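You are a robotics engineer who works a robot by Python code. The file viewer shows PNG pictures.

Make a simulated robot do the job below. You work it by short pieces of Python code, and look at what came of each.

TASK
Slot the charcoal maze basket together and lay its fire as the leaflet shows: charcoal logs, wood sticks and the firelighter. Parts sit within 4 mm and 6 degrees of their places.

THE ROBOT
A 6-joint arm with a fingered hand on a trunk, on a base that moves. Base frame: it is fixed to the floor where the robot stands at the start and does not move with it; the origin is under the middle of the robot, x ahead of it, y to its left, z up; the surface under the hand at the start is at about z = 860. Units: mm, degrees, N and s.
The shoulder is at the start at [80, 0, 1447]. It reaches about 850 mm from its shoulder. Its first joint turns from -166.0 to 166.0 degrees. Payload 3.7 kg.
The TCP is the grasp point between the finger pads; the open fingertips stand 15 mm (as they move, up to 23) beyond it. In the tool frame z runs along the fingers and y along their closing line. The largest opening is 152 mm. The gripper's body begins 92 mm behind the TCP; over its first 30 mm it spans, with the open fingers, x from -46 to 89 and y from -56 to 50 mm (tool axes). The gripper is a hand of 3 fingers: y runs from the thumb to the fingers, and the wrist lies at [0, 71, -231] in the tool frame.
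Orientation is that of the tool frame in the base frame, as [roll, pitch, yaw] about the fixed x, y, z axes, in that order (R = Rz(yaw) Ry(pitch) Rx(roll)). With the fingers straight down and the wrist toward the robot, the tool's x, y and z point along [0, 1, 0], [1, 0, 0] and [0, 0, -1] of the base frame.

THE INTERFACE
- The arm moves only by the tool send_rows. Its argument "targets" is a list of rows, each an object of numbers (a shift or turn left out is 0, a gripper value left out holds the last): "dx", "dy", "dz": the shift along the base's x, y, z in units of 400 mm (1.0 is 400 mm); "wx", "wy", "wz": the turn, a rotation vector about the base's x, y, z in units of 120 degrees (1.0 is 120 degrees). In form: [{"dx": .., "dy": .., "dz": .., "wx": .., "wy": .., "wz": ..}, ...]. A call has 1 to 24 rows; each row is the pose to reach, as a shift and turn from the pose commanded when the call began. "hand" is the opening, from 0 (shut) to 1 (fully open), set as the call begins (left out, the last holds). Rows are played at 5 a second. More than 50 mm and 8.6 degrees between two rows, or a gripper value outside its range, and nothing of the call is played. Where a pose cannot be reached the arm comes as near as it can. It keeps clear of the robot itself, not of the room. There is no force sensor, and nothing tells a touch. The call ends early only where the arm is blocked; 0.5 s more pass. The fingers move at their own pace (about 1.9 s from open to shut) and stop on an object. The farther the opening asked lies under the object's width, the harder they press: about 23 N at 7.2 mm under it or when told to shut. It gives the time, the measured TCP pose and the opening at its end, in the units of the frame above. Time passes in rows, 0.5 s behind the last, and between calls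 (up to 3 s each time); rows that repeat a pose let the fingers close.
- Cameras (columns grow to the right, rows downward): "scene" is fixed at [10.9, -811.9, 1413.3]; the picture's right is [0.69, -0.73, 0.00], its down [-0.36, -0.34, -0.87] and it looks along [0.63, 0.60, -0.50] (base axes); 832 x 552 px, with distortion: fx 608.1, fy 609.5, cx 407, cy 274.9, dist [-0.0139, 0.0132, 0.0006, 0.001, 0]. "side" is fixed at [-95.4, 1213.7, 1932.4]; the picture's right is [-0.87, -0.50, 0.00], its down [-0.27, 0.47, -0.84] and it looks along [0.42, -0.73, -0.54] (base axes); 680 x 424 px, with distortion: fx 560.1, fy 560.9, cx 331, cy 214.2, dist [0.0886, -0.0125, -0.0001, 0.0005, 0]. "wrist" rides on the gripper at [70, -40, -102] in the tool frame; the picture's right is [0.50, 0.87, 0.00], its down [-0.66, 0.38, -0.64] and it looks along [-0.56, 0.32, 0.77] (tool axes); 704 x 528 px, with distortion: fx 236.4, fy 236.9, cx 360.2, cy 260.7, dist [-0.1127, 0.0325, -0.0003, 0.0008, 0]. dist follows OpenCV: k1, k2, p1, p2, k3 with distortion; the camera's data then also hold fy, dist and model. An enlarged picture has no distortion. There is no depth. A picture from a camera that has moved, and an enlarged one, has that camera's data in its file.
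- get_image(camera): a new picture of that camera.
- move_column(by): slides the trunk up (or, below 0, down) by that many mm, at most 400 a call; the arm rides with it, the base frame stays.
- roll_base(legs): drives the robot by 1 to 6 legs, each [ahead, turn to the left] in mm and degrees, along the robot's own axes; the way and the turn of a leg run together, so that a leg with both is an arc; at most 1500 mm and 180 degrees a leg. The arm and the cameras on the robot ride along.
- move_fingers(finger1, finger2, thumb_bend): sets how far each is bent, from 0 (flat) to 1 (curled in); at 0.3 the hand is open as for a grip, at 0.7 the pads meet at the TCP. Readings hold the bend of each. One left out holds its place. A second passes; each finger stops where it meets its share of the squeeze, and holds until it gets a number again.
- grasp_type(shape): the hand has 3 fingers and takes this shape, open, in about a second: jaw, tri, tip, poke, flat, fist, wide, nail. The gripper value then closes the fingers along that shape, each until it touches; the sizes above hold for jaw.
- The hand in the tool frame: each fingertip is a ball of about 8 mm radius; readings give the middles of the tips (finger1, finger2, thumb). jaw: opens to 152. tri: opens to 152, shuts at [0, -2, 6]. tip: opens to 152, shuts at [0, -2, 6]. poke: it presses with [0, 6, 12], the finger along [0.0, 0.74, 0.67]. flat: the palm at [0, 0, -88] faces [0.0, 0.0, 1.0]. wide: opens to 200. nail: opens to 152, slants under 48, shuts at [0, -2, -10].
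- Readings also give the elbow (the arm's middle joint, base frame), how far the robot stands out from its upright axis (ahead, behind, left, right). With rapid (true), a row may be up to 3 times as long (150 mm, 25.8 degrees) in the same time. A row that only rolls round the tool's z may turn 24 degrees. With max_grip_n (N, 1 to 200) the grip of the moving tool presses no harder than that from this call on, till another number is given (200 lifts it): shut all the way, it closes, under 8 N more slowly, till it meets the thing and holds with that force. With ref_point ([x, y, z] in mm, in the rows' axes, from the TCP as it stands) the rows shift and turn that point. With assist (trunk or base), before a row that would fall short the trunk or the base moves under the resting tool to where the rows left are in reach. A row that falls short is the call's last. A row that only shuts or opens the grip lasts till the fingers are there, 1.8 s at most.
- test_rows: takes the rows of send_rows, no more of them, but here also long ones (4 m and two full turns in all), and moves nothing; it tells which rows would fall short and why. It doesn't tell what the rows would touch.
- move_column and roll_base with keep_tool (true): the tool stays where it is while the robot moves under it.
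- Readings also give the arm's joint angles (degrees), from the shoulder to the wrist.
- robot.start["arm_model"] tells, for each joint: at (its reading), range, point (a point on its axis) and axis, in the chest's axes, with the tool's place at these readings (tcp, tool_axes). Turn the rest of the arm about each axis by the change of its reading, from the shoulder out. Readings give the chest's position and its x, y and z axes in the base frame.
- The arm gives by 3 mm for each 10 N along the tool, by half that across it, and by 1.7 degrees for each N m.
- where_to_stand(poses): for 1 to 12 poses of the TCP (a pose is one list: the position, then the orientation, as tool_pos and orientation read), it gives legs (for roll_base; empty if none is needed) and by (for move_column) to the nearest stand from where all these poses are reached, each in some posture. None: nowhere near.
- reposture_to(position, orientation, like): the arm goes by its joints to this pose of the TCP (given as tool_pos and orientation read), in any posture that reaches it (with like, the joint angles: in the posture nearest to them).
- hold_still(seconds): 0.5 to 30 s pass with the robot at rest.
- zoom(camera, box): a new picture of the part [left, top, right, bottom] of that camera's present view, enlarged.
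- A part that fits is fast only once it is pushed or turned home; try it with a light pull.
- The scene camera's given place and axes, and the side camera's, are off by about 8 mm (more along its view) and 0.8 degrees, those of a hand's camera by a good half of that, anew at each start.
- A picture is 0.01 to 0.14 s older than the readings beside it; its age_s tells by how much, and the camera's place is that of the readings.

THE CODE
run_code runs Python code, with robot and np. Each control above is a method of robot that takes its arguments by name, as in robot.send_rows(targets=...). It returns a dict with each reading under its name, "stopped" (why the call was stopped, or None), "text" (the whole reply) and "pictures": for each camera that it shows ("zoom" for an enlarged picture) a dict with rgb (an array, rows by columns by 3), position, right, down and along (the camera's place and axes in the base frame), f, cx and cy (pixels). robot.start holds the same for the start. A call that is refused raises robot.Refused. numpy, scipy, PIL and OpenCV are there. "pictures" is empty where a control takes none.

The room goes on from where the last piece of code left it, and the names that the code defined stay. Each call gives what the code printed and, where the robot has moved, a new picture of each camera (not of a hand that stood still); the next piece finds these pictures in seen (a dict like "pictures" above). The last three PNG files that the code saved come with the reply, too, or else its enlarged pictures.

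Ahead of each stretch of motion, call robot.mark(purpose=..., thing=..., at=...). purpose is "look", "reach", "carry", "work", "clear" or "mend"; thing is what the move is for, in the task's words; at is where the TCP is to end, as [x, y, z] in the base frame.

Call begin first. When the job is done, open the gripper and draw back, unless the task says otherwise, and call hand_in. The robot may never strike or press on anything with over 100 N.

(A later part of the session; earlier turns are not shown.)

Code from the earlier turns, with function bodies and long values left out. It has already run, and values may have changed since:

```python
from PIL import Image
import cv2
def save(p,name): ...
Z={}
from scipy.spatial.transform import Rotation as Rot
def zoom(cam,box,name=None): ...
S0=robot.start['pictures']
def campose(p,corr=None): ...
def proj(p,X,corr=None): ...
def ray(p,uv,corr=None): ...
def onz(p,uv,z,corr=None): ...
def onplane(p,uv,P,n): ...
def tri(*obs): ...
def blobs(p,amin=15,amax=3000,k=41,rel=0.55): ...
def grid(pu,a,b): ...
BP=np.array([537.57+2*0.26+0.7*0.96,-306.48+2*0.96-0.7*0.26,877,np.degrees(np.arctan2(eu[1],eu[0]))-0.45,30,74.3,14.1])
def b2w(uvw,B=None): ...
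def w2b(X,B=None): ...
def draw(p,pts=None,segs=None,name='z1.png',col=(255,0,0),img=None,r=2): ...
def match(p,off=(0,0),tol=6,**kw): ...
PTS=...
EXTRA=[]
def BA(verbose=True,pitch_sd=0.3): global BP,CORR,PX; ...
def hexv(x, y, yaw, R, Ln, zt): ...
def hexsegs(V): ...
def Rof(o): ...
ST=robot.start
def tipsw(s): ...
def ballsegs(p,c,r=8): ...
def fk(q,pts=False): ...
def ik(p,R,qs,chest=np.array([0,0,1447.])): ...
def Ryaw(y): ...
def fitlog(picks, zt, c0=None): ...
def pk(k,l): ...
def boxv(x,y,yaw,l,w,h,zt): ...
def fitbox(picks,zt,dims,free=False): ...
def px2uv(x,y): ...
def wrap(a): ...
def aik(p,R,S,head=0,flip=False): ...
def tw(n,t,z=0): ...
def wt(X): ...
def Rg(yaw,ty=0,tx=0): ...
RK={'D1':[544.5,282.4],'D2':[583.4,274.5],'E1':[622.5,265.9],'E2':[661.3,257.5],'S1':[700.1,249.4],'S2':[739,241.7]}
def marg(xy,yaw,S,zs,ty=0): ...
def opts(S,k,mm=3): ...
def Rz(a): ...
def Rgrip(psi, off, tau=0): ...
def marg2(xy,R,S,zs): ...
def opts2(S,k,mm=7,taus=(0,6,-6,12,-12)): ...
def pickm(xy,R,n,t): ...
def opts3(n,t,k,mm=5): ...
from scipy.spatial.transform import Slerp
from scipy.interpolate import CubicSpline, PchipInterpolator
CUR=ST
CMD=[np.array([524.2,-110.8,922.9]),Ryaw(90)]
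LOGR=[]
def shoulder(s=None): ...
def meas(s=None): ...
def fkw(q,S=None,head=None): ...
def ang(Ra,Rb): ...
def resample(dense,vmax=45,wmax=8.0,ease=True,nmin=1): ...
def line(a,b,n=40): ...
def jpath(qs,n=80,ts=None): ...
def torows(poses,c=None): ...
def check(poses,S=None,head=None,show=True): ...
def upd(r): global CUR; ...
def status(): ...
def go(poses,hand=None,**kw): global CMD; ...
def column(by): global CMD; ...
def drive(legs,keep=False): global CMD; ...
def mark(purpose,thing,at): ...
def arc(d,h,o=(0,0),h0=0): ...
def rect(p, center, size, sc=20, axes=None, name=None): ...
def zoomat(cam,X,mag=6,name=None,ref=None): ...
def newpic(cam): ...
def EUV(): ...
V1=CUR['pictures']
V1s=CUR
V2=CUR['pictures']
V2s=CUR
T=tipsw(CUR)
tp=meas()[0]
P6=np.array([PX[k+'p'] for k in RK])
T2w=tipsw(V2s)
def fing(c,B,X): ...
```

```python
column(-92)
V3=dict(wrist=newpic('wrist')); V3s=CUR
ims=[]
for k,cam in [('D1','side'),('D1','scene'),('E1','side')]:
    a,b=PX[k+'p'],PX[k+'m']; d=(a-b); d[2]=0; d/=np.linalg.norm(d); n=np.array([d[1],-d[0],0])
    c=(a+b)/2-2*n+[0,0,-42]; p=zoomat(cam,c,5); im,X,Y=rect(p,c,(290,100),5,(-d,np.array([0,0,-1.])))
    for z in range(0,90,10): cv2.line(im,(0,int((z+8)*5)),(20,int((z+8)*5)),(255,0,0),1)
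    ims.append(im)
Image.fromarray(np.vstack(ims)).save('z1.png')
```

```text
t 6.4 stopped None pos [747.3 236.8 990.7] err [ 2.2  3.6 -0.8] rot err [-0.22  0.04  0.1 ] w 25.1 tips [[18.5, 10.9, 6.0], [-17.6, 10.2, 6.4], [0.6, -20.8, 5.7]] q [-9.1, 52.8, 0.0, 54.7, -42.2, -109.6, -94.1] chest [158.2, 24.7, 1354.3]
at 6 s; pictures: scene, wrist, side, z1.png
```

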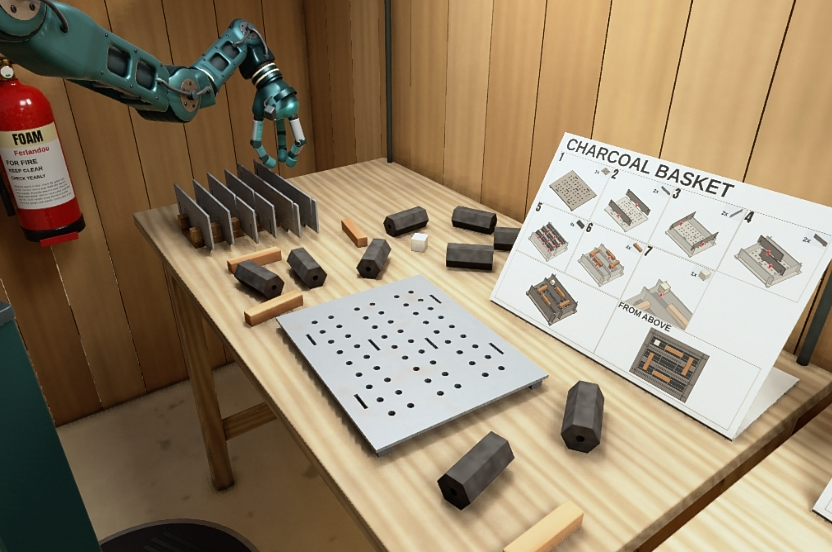

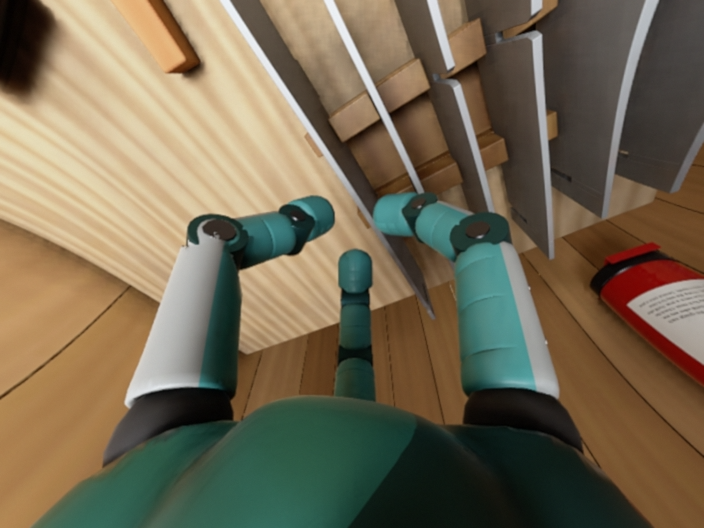

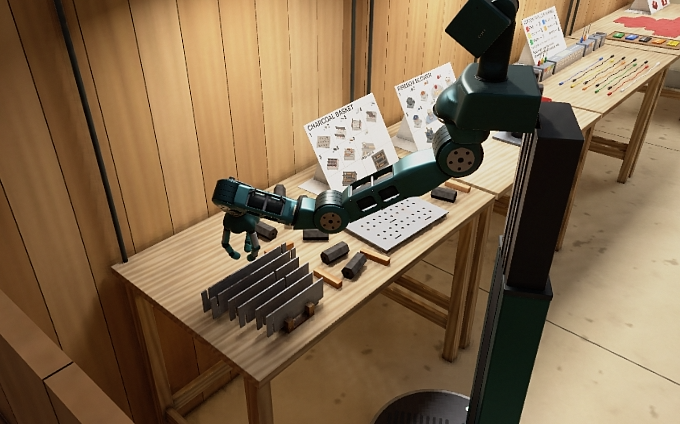

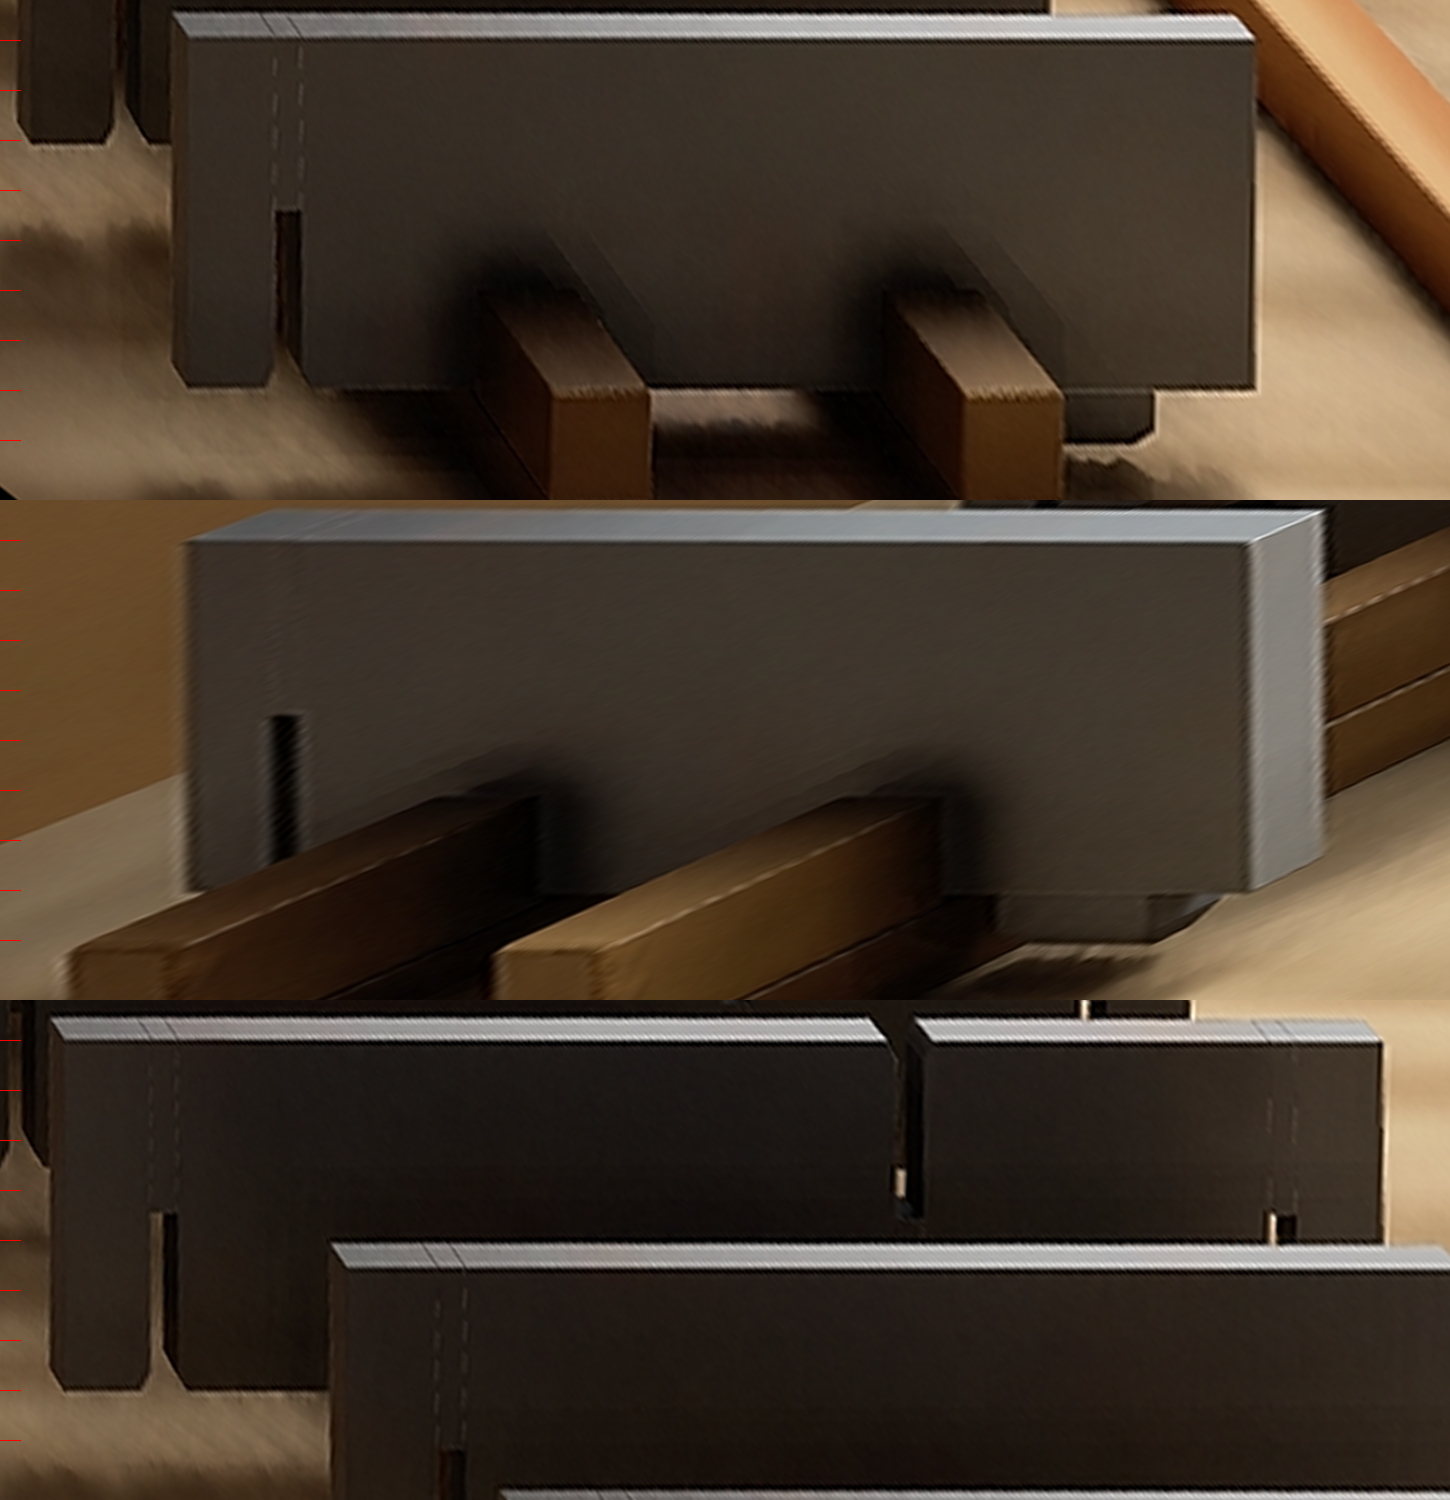

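```python
T=tipsw(CUR); tp=meas()[0]
Z['f3']=zoomat('scene',tp+[0,0,35]); 
d=np.array(CUR['tool_pos'])-np.array(V2s['tool_pos'])
Q=np.array([PX[k] for k in('f1dip','f1pip','thdip')])+d
draw(Z['f3'],Q,[ballsegs(Z['f3'],c) for c in T],name='z1.png'); print(proj(Z['f3'],Q))
Z['w3a']=zoom('wrist',[500,140,704,293]); Z['w3b']=zoom('wrist',[370,230,490,320])
P6=np.array([PX[k+'p'] for k in RK])
draw(Z['w3a'],P6,name='z2.png',r=1); draw(Z['w3b'],P6,name='z3.png',r=1)
print(proj(Z['w3a'],P6),proj(Z['w3b'],P6)); print(CUR['robot x, y, heading'],CUR['chest axes'],V2s['chest axes'])
```

```text
[[331.65 371.19]
 [284.02 285.75]
 [484.45 350.81]]
[[ 609.63  181.49]
 [ 375.36  268.71]
 [ 178.15  408.64]
 [  16.54  464.44]
 [-104.    560.12]
 [-223.97  598.98]] [[1865.41 -241.92]
 [1441.74  -84.17]
 [1085.08  168.9 ]
 [ 792.81  269.8 ]
 [ 574.81  442.84]
 [ 357.84  513.11]]
[159.7, 26.6, 18.3] [[0.9502, 0.3117, 0.0002], [-0.3117, 0.9502, 0.0001], [-0.0002, -0.0001, 1.0]] [[0.9505, 0.3106, 0.0027], [-0.3106, 0.9505, 0.001], [-0.0023, -0.0018, 1.0]]
at 6 s; pictures: z1.png, z2.png, z3.png
```

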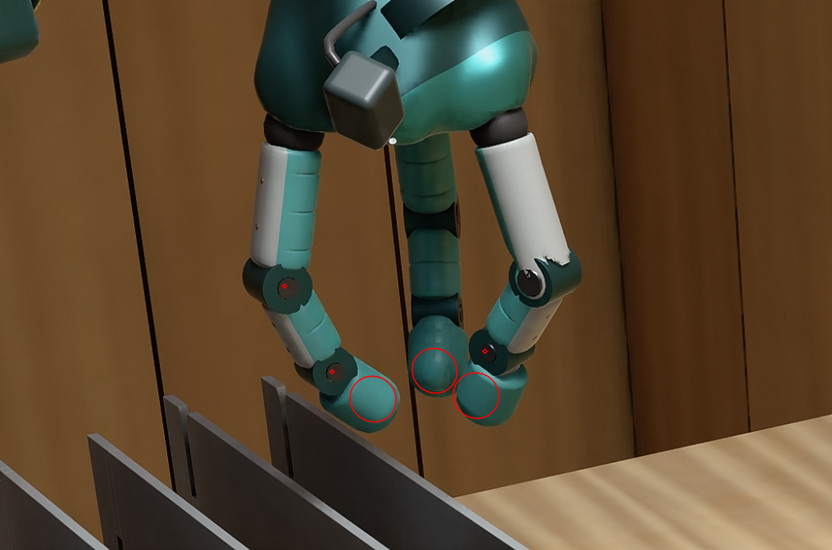

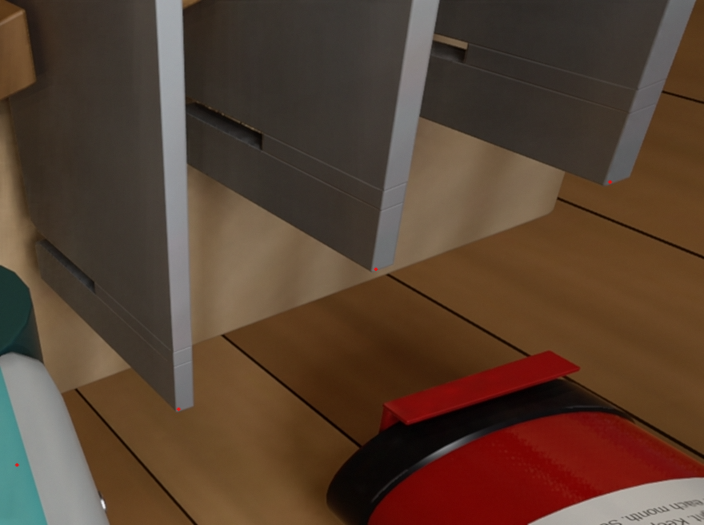

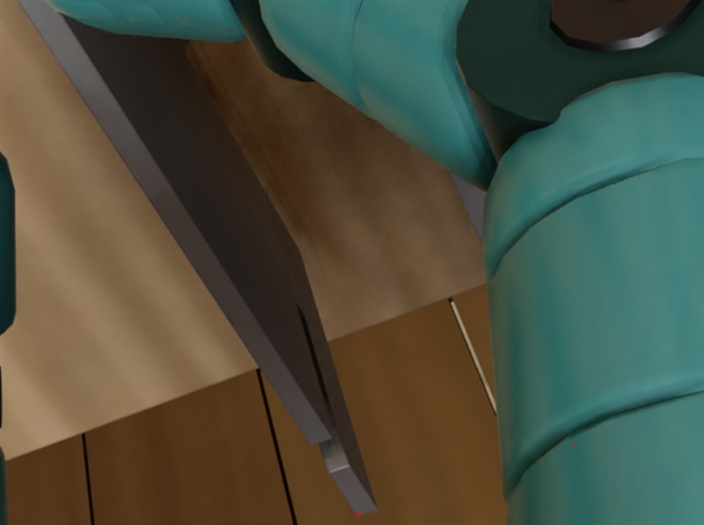

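```python
def camR(p): 
    R=np.array([p['right'],p['down'],p['along']]).T; u,s,vt=np.linalg.svd(R); return u@vt
for s,p in [(ST,S0['wrist']),(V1s,V1['wrist']),(V2s,Z['w2c']),(V3s,V3['wrist']),(V3s,Z['w3a'])]:
    tp_,R_=meas(s); print((np.array(p['position'])-tp_)@R_, Rot.from_matrix(R_.T@camR(p)).as_rotvec(degrees=True))
```

```text
Traceback (most recent call last):
  File "code33", line 4, in <module>
    for s,p in [(ST,S0['wrist']),(V1s,V1['wrist']),(V2s,Z['w2c']),(V3s,V3['wrist']),(V3s,Z['w3a'])]:
                                      ~~^^^^^^^^^
KeyError: 'wrist'
at 6 s; pictures: none, as the robot has not moved
```

```python
print(V1.keys(),V2.keys(),seen.keys())
for s,p in [(ST,S0['wrist']),(V2s,Z['w2c']),(V3s,V3['wrist']),(V3s,Z['w3a']),(V3s,seen['wrist'])]:
    tp_,R_=meas(s); print((np.array(p['position'])-tp_)@R_, Rot.from_matrix(R_.T@camR(p)).as_rotvec(degrees=True))
r=robot.get_image(camera='wrist'); print(r.keys(), r['text'])
```

```text
dict_keys([]) dict_keys([]) dict_keys(['scene', 'wrist', 'side'])
[  71.   -40.  -102.4] [-36.29 -20.94  57.41]
[  69.33  -38.97 -103.31] [-36.27 -20.88  57.38]
[  70.74  -39.89 -102.25] [-36.47 -20.82  57.52]
[  70.74  -39.89 -102.25] [-36.47 -20.82  57.52]
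[  70.74  -39.89 -102.25] [-36.47 -20.82  57.52]
dict_keys(['stopped', 'text', 'taken', 'pictures']) taken
at 6 s; pictures: none, as the robot has not moved
```

```python
MT=np.array([70.8,-39.95,-102.3]); MR=Rot.from_rotvec([-36.38,-20.88,57.46],degrees=True).as_matrix()
def toolof(p):
    R=camR(p)@MR.T; return np.array(p['position'])-R@MT,R
tp_,R_=toolof(Z['w2c']); T2w[:]=tp_+np.array(V2s['fingertips'])@R_.T
for n,uv in dict(D1p=(615,182),D2p=(383,269),E1p=(184,409)).items(): PTS[n].append((Z['w3a'],uv))
PTS['S2p'].append((Z['w3b'],(367,512)))
Z['w3c']=zoom('wrist',[270,170,450,305]); Z['w3d']=zoom('wrist',[180,190,340,310]); Z['w3e']=zoom('wrist',[380,170,540,290])
PTS['f1dip3']=[(Z['f3'],(335,372)),(Z['w3c'],(577,134))]
PTS['thdip3']=[(Z['f3'],(488,352)),(Z['w3c'],(113,181))]
BA(); save(Z['w3d'],'z1.png'); save(Z['w3e'],'z2.png')
T=tipsw(CUR); draw(Z['w3c'],T,[ballsegs(Z['w3c'],c) for c in T],name='z3.png');
```

```text
scene [-1.15  4.06  2.45  0.47  0.51  0.32] +- [2.39 2.82 3.24 0.03 0.09 0.06]
side [ -2.39   4.6  -18.73   0.11  -0.02   0.17] +- [2.7  2.83 4.85 0.05 0.09 0.07]
wrist [ 2.48  6.35  3.43 -0.36 -0.04  0.44] +- [0.34 2.05 2.45 0.08 0.09 0.11]
BP [ 545.33 -307.13  879.3    73.95   30.15   74.31   14.06] +- [0.87 1.33 3.2  0.1  0.09 0.23 0.05]
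holes rms [0.07 0.1  0.11]
D1p [572.55 385.5  945.53] [0.4, 0.7, 1.2, 0.6]
D2p [611.72 377.02 945.69] [0.6, 0.6, 0.4, 0.6]
E1p [656.44 392.56 945.74] [0.5, 0.1, 1.0, 0.3]
E2p [695.77 384.14 945.59] [0.3, 0.1]
S1p [740.43 401.01 945.71] [0.5, 0.4]
S2p [779.62 392.74 945.64] [0.2, 0.6, 1.0, 0.6]
D1m [527.48 177.52 945.39] [0.2, 0.2]
D2m [566.71 169.73 945.64] [0.4, 0.7]
E1m [601.01 136.67 946.01] [0.8, 0.6]
E2m [639.96 127.58 945.94] [0.7, 1.0]
S1m [673.95  93.79 945.79] [0.8, 1.2]
S2m [713.53  85.77 945.54] [0.9, 1.4]
f1dip [ 706.1   235.63 1092.64] [0.3, 0.1]
f1pip [ 692.25  237.48 1126.  ] [0.0, 0.0]
thdip [ 747.17  201.6  1097.76] [1.4, 0.4]
f1dip3 [ 708.01  236.94 1000.27] [0.3, 0.1]
thdip3 [ 748.86  203.32 1004.98] [0.8, 0.2]
N [[ 0.1   0.14  0.04 -0.03  0.01  0.04]
 [ 0.55 -0.12  0.04  0.01  0.09 -0.  ]
 [-0.32  0.05 -0.06 -0.   -0.06 -0.01]]
at 6 s; pictures: z1.png, z2.png, z3.png
```

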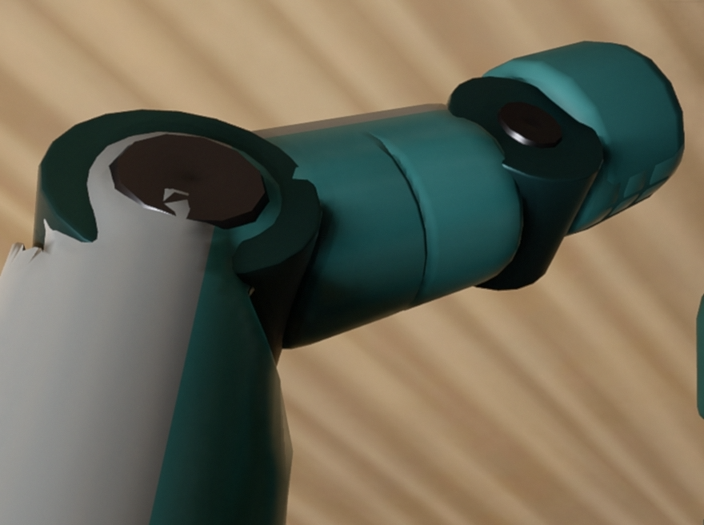

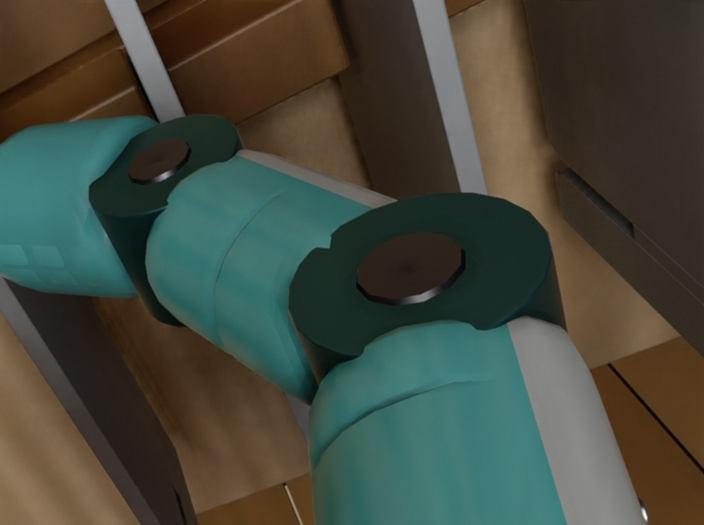

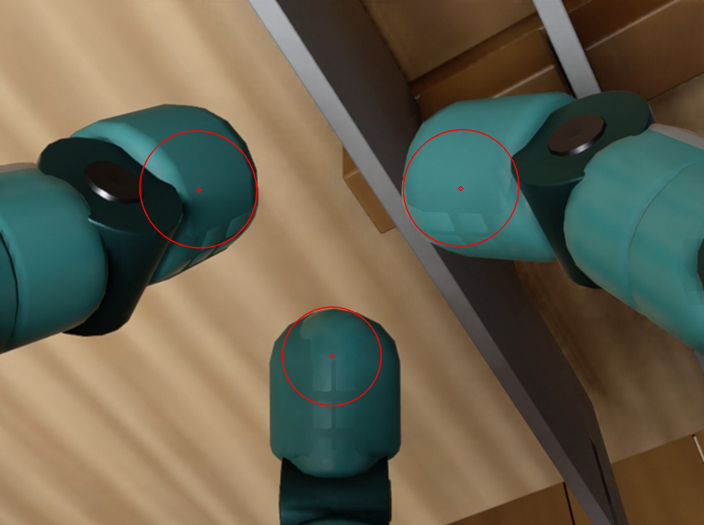

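```python
def rackpose(k):
    a,b=PX[k+'p'],PX[k+'m']; d=a-b; psi=np.degrees(np.arctan2(d[1],d[0])); return (a+b)/2,psi
def sync():
    global CMD
    CMD=list(meas())
sync()
mid,psi=rackpose('S2'); nn=Rz(psi)@np.array([0,-1,0.]); print(mid,psi,nn)
Rp=Rgrip(psi,120); g=mid+3.4*nn+[0,0,-3.2]
way=[tuple(CMD),(g+1.7*nn+[0,0,25],Rp),(g+1.7*nn+[0,0,4],Rp),(g,Rp)]
ps=[((CMD[0]+way[1][0])/2,Rp),way[1],(g+1.7*nn+[0,0,13],Rp),way[2],way[3]]
print(check(ps,show=False))
mark('reach','long side plate',g)
go(ps,hand=20/152)
T=tipsw(CUR); p=zoomat('scene',g+[0,0,10]); draw(p,None,[ballsegs(p,c) for c in T],name='z1.png')
p=zoom('wrist',[270,170,450,305],'z2.png'); zoomat('side',g+[0,0,10],name='z3.png');
```

```text
[746.57 239.25 945.59] 77.85090860755821 [ 0.98 -0.21  0.  ]
7.659982816272432
t 7.7 stopped None pos [749.2 236.6 943. ] err [-0.7  -1.94  0.61] rot err [ 0.03 -0.1   0.05] w 20.0 tips [[16.6, 9.8, 6.1], [-15.3, 8.7, 5.5], [-0.1, -18.1, 6.1]] q [-9.1, 52.3, 0.0, 45.2, -40.4, -101.7, -87.7] chest [158.5, 24.9, 1354.3]
at 8 s; pictures: scene, wrist, side, z1.png, z2.png, z3.png
```

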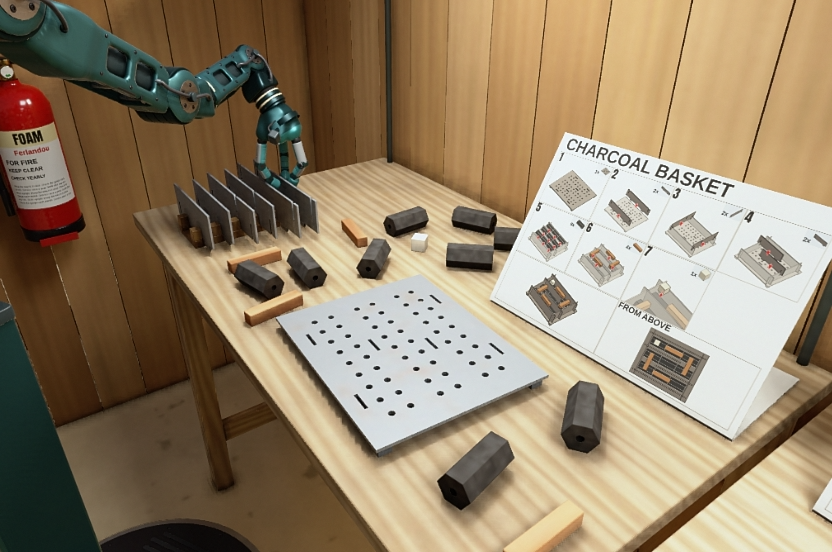

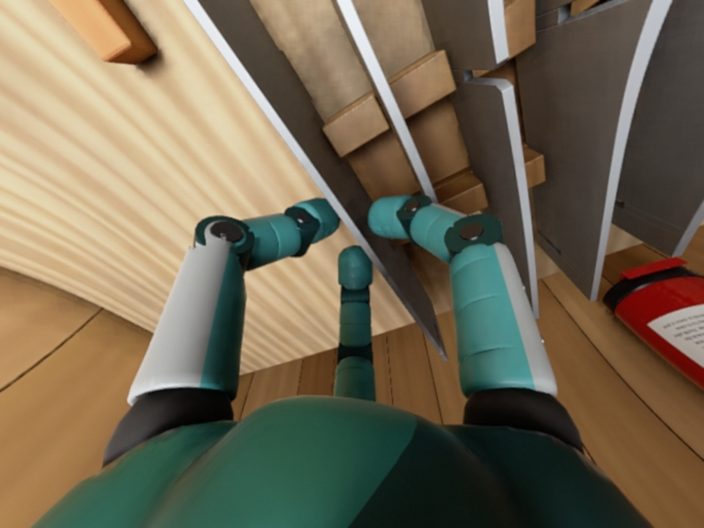

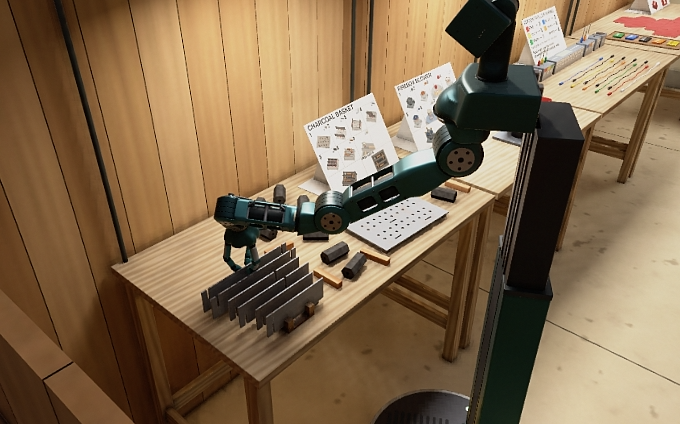

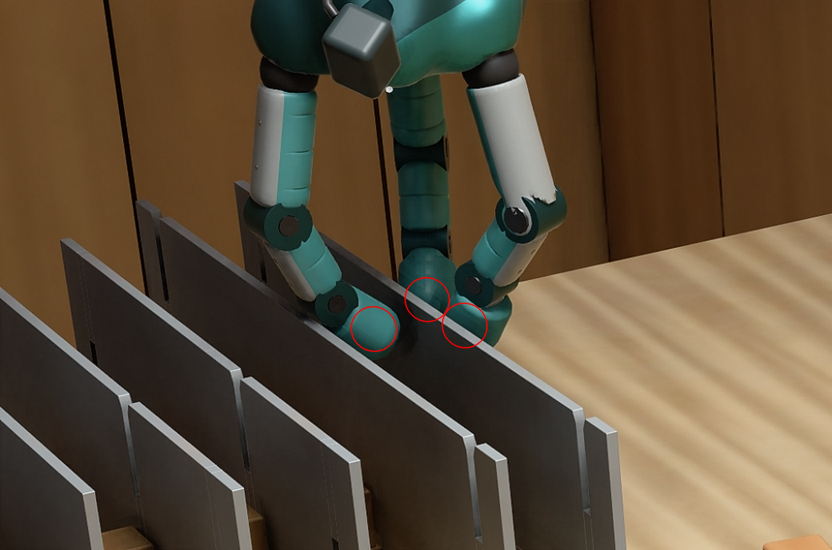

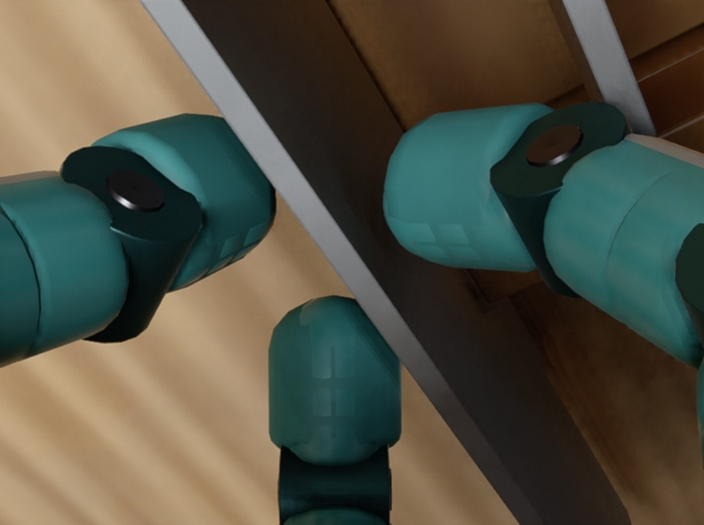

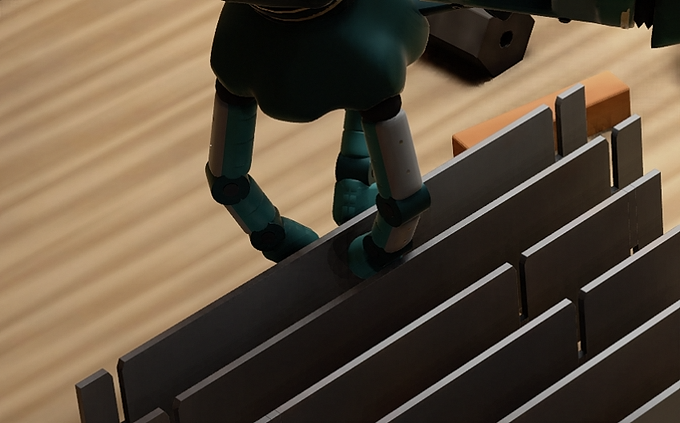

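```python
sync()
go([tuple(CMD)],hand=0)
print(CUR['bend'])
p=zoom('wrist',[270,170,450,305],'z2.png'); zoomat('scene',g+[0,0,10],name='z1.png');
```

```text
t 9.8 stopped None pos [750.9 236.7 942.5] err [ 1.7  0.1 -0.5] rot err [-0.03  0.1  -0.  ] w 2.6 tips [[10.4, 5.9, 5.8], [-4.7, 2.8, 4.0], [0.2, -5.9, 5.7]] q [-9.1, 52.2, 0.0, 45.2, -40.3, -101.8, -87.7] chest [160.1, 25.4, 1353.1]
[0.68, 0.71, 0.7]
at 10 s; pictures: scene, wrist, side, z2.png, z1.png
```

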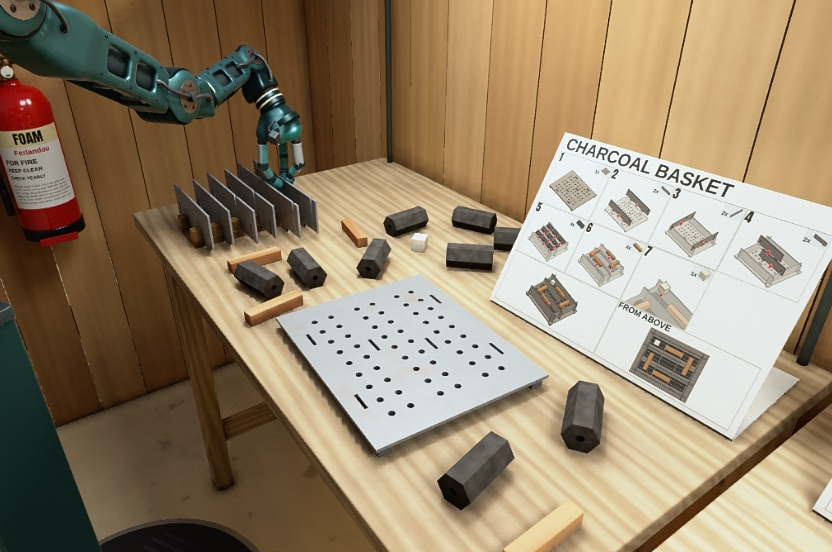

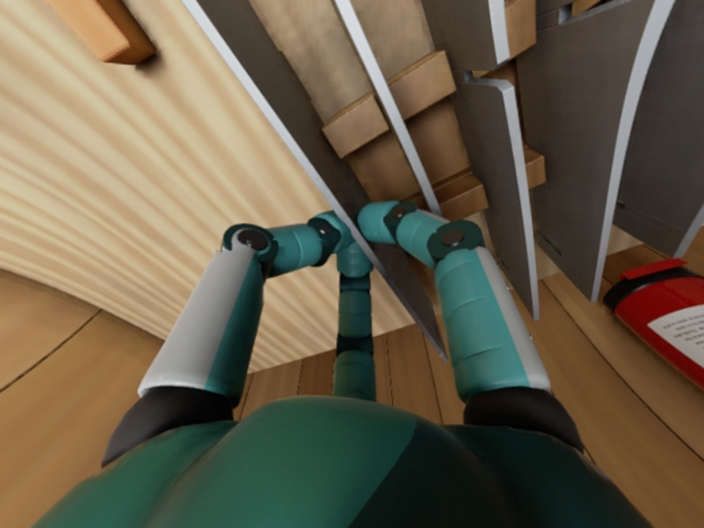

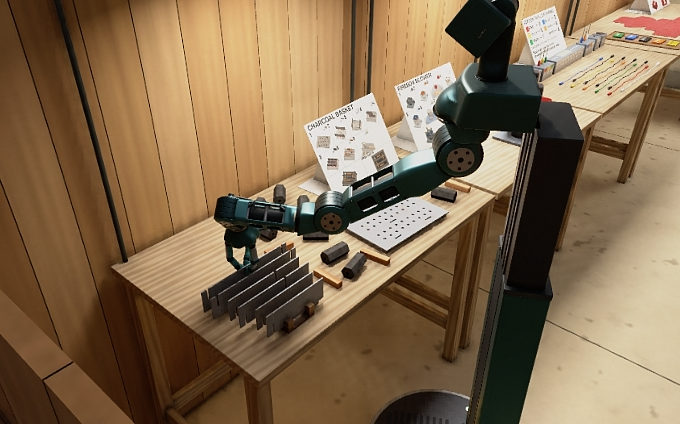

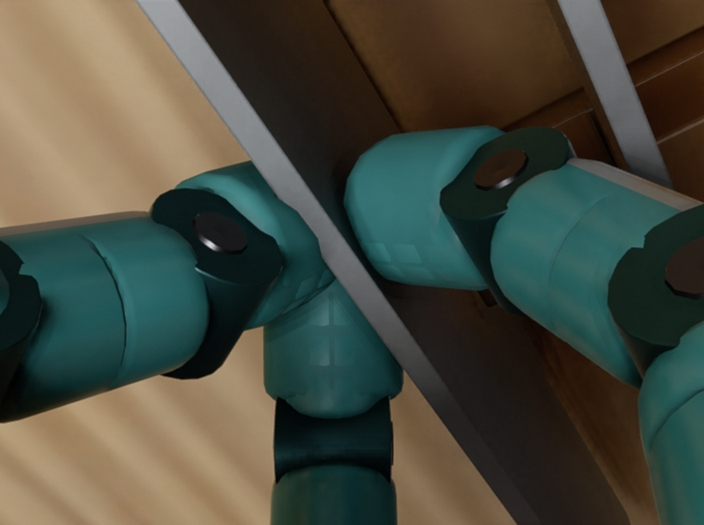

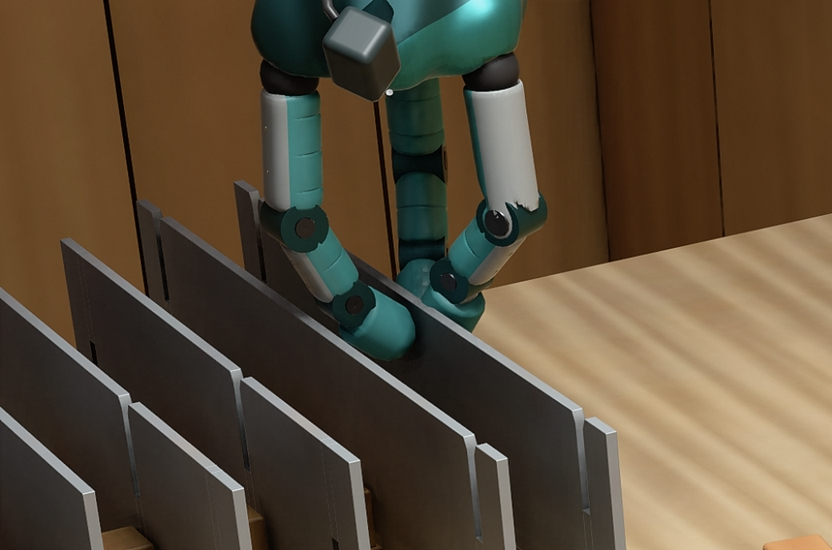

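```python
def fingers(**kw):
    r=upd(robot.move_fingers(**kw)); status(); print(r['bend'],[round(float(np.hypot(t[0],t[1])),1) for t in r['fingertips']])
def b_of(r): return 0.3+(84-r)/76*0.4
print([(l['bend'],l['width']) for l in LOGR])
mark('mend','long side plate',CMD[0]-2.3*nn)
fingers(finger1=b_of(17),finger2=b_of(16),thumb_bend=b_of(16))
tgt=mid+0.8*nn+[0,0,-3.5]
d=tgt-meas()[0]; print(d); sync()
go([(CMD[0]+d,CMD[1])])
fingers(finger1=0.74)
p=zoom('wrist',[270,170,450,305],'z2.png'); zoomat('scene',g+[0,0,10],name='z1.png');
```

```text
[([0.63, 0.64, 0.63], 25.0), ([0.63, 0.64, 0.63], 25.1), ([0.63, 0.64, 0.63], 25.1), ([0.65, 0.65, 0.65], 20.0), ([0.68, 0.71, 0.7], 2.6)]
t 11.4 stopped None pos [750.4 237.5 942.2] err [ 1.2  0.9 -0.8] rot err [0. 0. 0.] w 15.8 tips [[15.1, 9.3, 7.0], [-16.2, 9.0, 7.7], [0.5, -17.8, 5.4]] q [-9.1, 52.3, 0.0, 45.2, -40.4, -101.7, -87.7] chest [159.7, 25.3, 1353.1]
[0.65, 0.64, 0.65] [17.7, 18.5, 17.8]
[-3.04  1.59 -0.11]
t 12.1 stopped None pos [748.2 239.3 942.5] err [0.84 0.21 0.41] rot err [0. 0. 0.] w 15.7 tips [[15.1, 9.3, 7.0], [-16.2, 9.0, 7.7], [0.5, -17.8, 5.4]] q [-9.4, 51.7, 0.0, 46.4, -40.5, -102.3, -87.9] chest [159.6, 25.3, 1353.2]
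t 13.4 stopped None pos [747.9 238.9 941.3] err [ 0.54 -0.19 -0.79] rot err [0. 0. 0.] w 7.5 tips [[5.6, 2.4, 3.9], [-15.1, 9.7, 6.3], [0.5, -17.8, 5.4]] q [-9.4, 51.7, 0.0, 46.2, -40.5, -102.3, -87.8] chest [159.9, 25.4, 1353.1]
[0.71, 0.65, 0.65] [6.1, 17.9, 17.8]
at 14 s; pictures: scene, wrist, side, z2.png, z1.png
```

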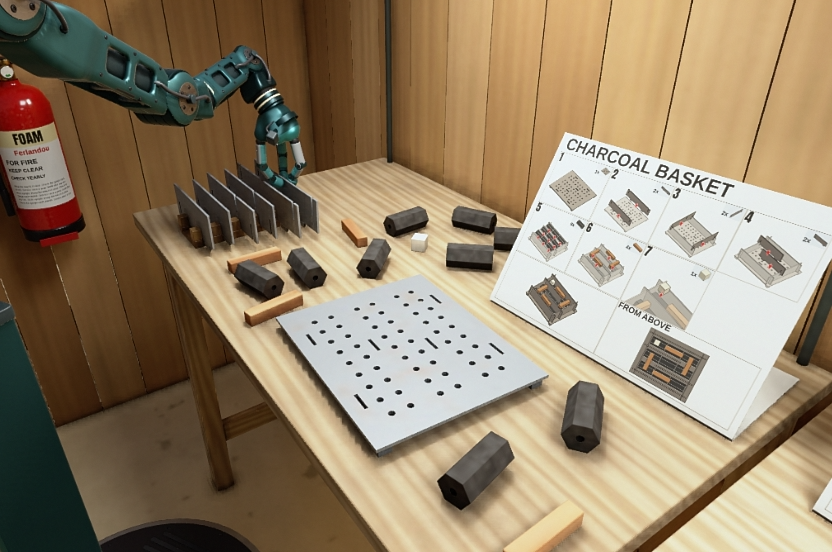

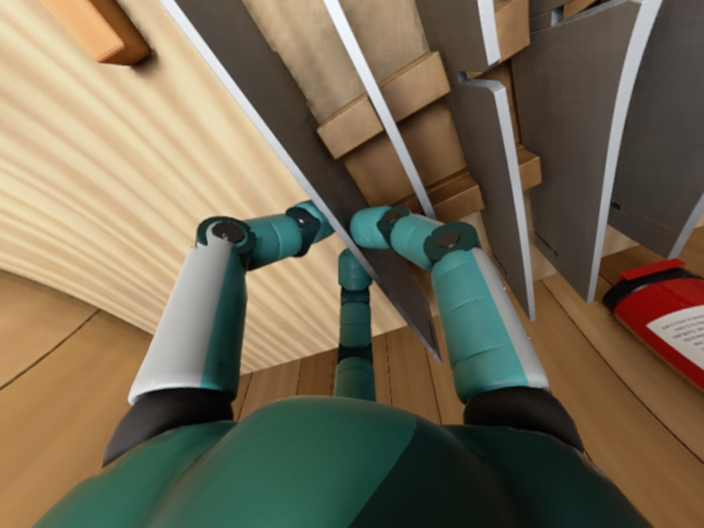

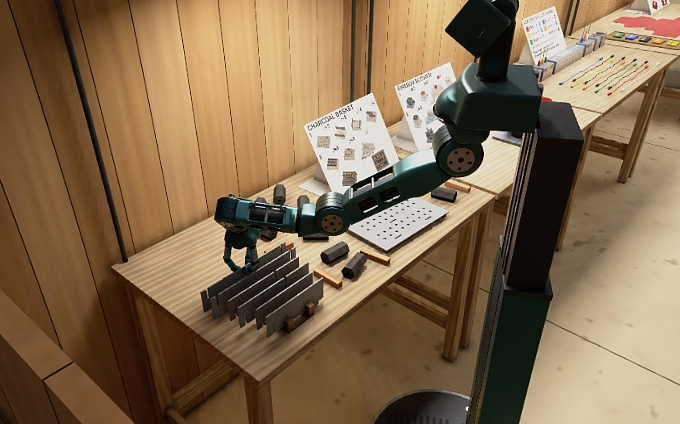

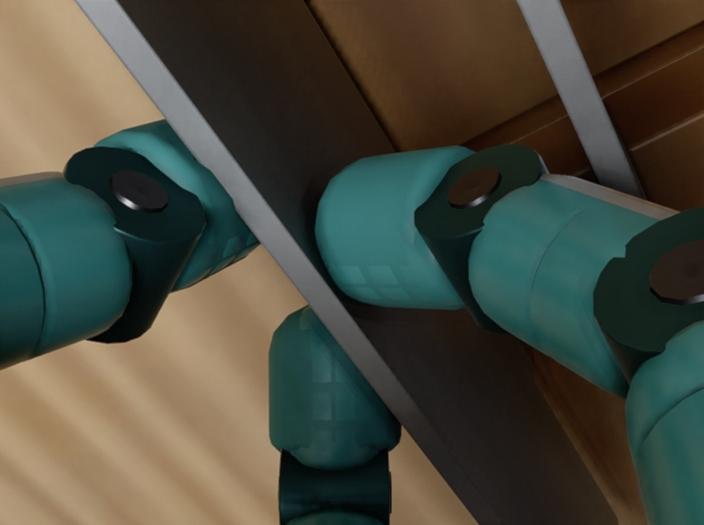

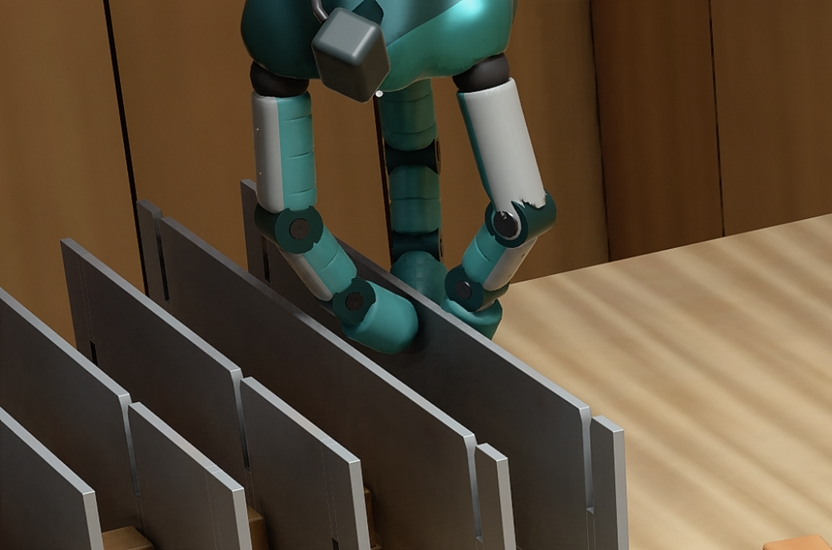

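```python
wp0=zoom('wrist',[150,0,500,400]); 
mark('carry','long side plate',CMD[0]+[0,0,100])
column(15)
wp1=zoom('wrist',[150,0,500,400]); Image.fromarray(np.hstack([wp0['rgb'],wp1['rgb']])).save('z2.png')
zoomat('scene',g+[0,0,-10],5,name='z1.png');
```

```text
t 14.5 stopped None pos [748.1 239.6 956.2] err [ 0.74  0.51 -0.89] rot err [-0.03  0.1  -0.  ] w 7.6 tips [[5.6, 2.4, 3.9], [-15.1, 9.7, 6.3], [-0.6, -17.9, 6.9]] q [-9.3, 51.7, 0.0, 46.3, -40.4, -102.3, -87.8] chest [159.7, 24.8, 1369.5]
at 15 s; pictures: scene, wrist, side, z2.png, z1.png
```

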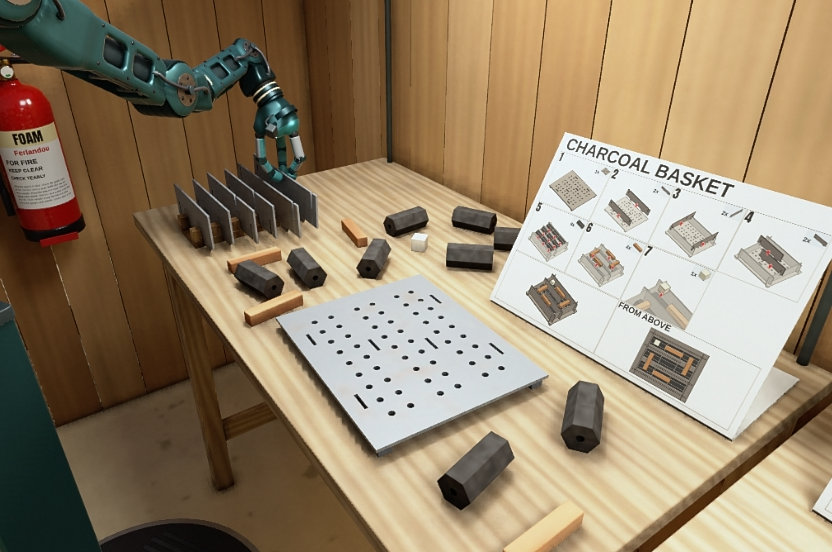

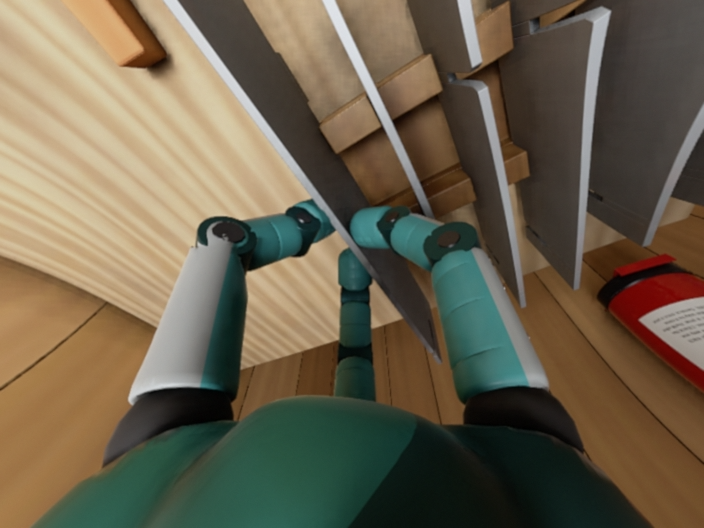

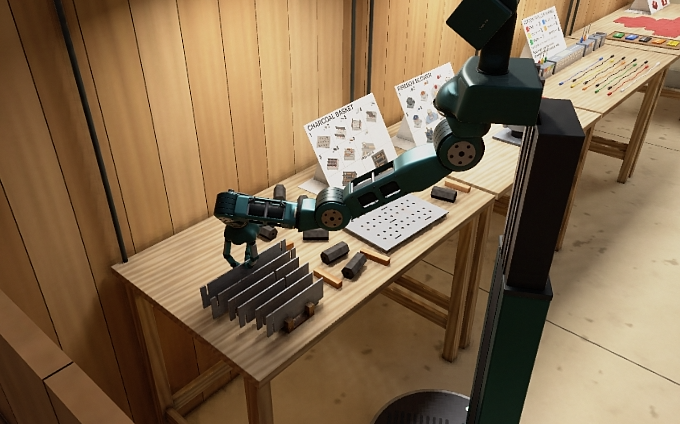

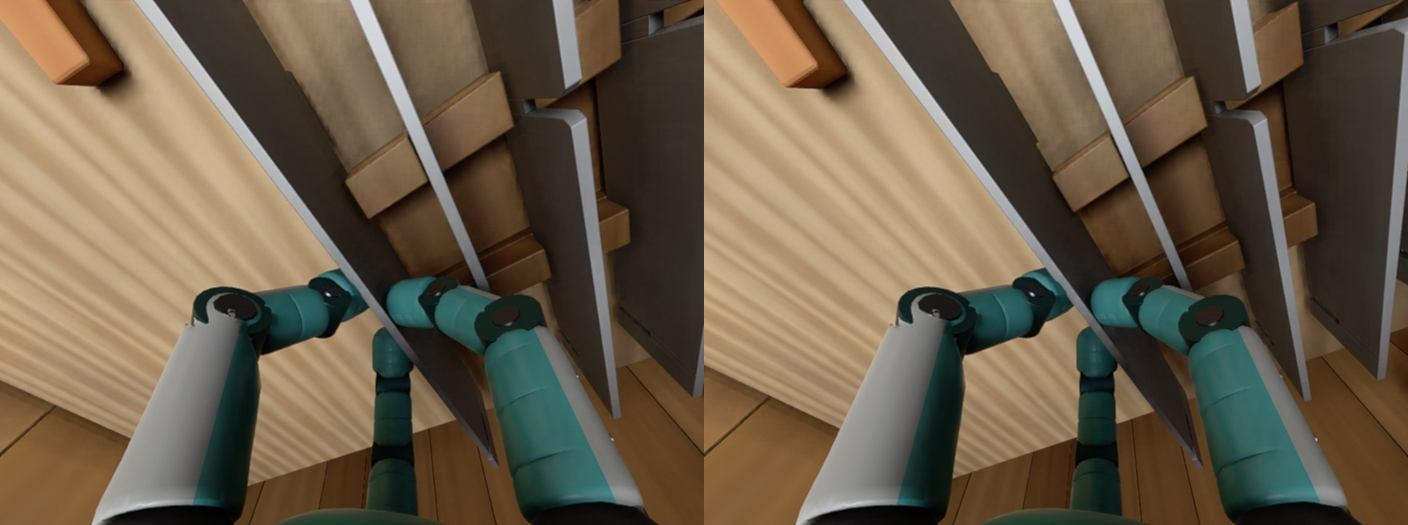

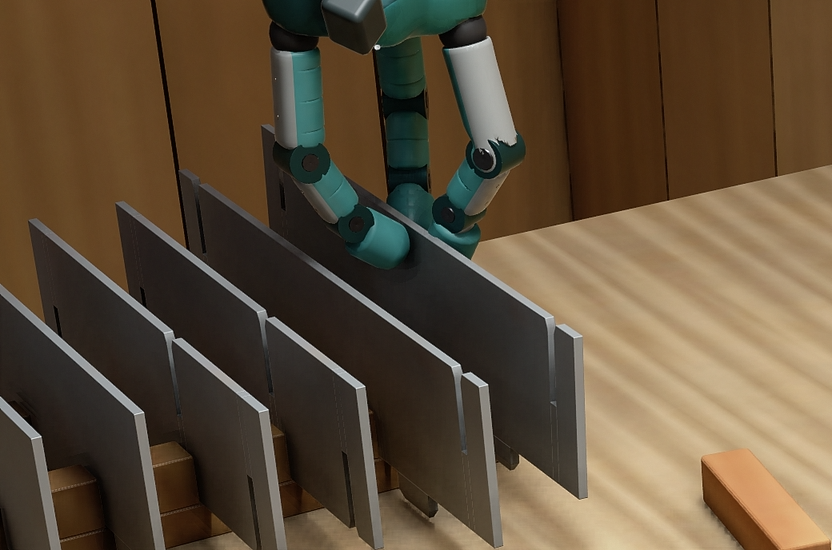

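```python
column(81)
sync()
EU,EV=EUV()
tgt=b2w([-0.3,111.3,0])+[0,0,70+11+14-4]+0.0*EV
Rt=Rgrip(BP[3],120)
def spl(pts,Rs,n=80):
    pts=np.array(pts,float); d=np.r_[0,np.cumsum(np.linalg.norm(np.diff(pts,axis=0),axis=1)+1e-6)]; d/=d[-1]
    f=PchipInterpolator(d,pts,axis=0); sl=Slerp(d,Rot.from_matrix(np.array(Rs)))
    return [(f(t),sl(t).as_matrix()) for t in np.linspace(0,1,n)]
def arcpath(a,b,zmid=None,frac=0.8,lead=0.0,n=100,bow=(0,0,0)):
    # horizontal travel with smooth rise and fall; rotation is finished by frac
    t=np.linspace(0,1,n); sm=lambda x:(lambda y:y*y*(3-2*y))(np.clip(x,0,1))
    h=sm((t-lead)/(frac-lead)); z0,z1=a[0][2],b[0][2]; zm=max(z0,z1) if zmid is None else zmid
    z=z0+(zm-z0)*sm(t/0.4)+(z1-zm)*sm((t-0.55)/0.45)
    sl=Slerp([0,1],Rot.from_matrix(np.array([a[1],b[1]]))); out=[]
    for i in range(n):
        p=a[0]+(b[0]-a[0])*h[i]+np.array(bow)*4*h[i]*(1-h[i]); p[2]=z[i]; out.append((p,sl(h[i]).as_matrix()))
    return out
ps=resample(arcpath(CMD,(tgt,Rt),frac=0.9),vmax=38); print(len(ps),check(ps))
```

```text
t 16.0 stopped None pos [ 746.6  238.5 1037. ] err [-0.76 -0.59 -1.09] rot err [-0.03  0.1  -0.  ] w 7.5 tips [[5.6, 2.4, 3.9], [-15.1, 9.7, 6.3], [-0.6, -17.9, 6.9]] q [-9.4, 51.6, 0.0, 46.3, -40.4, -102.3, -87.7] chest [160.5, 25.5, 1451.6]
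[ 743.  218. 1037.] yaw -162 tilt 0 [  -8.   48.   54.  -41. -104.  -92.] 10.6
[ 737.  180. 1037.] yaw -162 tilt nan [  -4.   43.   64.  -42. -106.  -97.] 9.0
[ 731.  143. 1037.] yaw -163 tilt nan [  -0.   39.   71.  -42. -106. -103.] 8.5
[ 725.  105. 1037.] yaw -163 tilt 0 [   4.   36.   77.  -42. -106. -107.] 8.8
[ 719.   68. 1037.] yaw -163 tilt 0 [   8.   34.   82.  -42. -105. -111.] 9.6
[ 712.   30. 1037.] yaw -164 tilt nan [  12.   32.   85.  -41. -104. -116.] 10.9
[ 706.   -8. 1037.] yaw -164 tilt 0 [  17.   30.   88.  -39. -102. -119.] 12.5
[ 700.  -45. 1037.] yaw -164 tilt nan [  22.   30.   89.  -38. -100. -123.] 14.5
[ 694.  -83. 1037.] yaw -164 tilt 0 [  27.   29.   90.  -36.  -98. -126.] 16.8
[ 688. -120. 1037.] yaw -165 tilt nan [  32.   29.   89.  -34.  -96. -130.] 19.3
[ 682. -158. 1037.] yaw -165 tilt 0 [  36.   30.   88.  -33.  -93. -133.] 22.0
[ 676. -195. 1034.] yaw -165 tilt nan [  41.   31.   85.  -31.  -90. -135.] 25.4
[ 669. -233. 1028.] yaw -165 tilt 0 [  46.   33.   81.  -29.  -85. -137.] 29.5
[ 664. -269. 1019.] yaw -166 tilt 0 [  50.   35.   76.  -27.  -81. -139.] 33.3
[ 658. -304. 1005.] yaw -166 tilt 0 [  53.   37.   68.  -26.  -75. -139.] 32.5
[ 653. -335.  985.] yaw -166 tilt nan [  57.   40.   58.  -25.  -67. -139.] 28.9
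[ 652. -338.  970.] yaw -166 tilt 0 [  57.   40.   55.  -26.  -64. -138.] 23.9
17 8.523685670833842
at 16 s; pictures: scene, wrist, side
```

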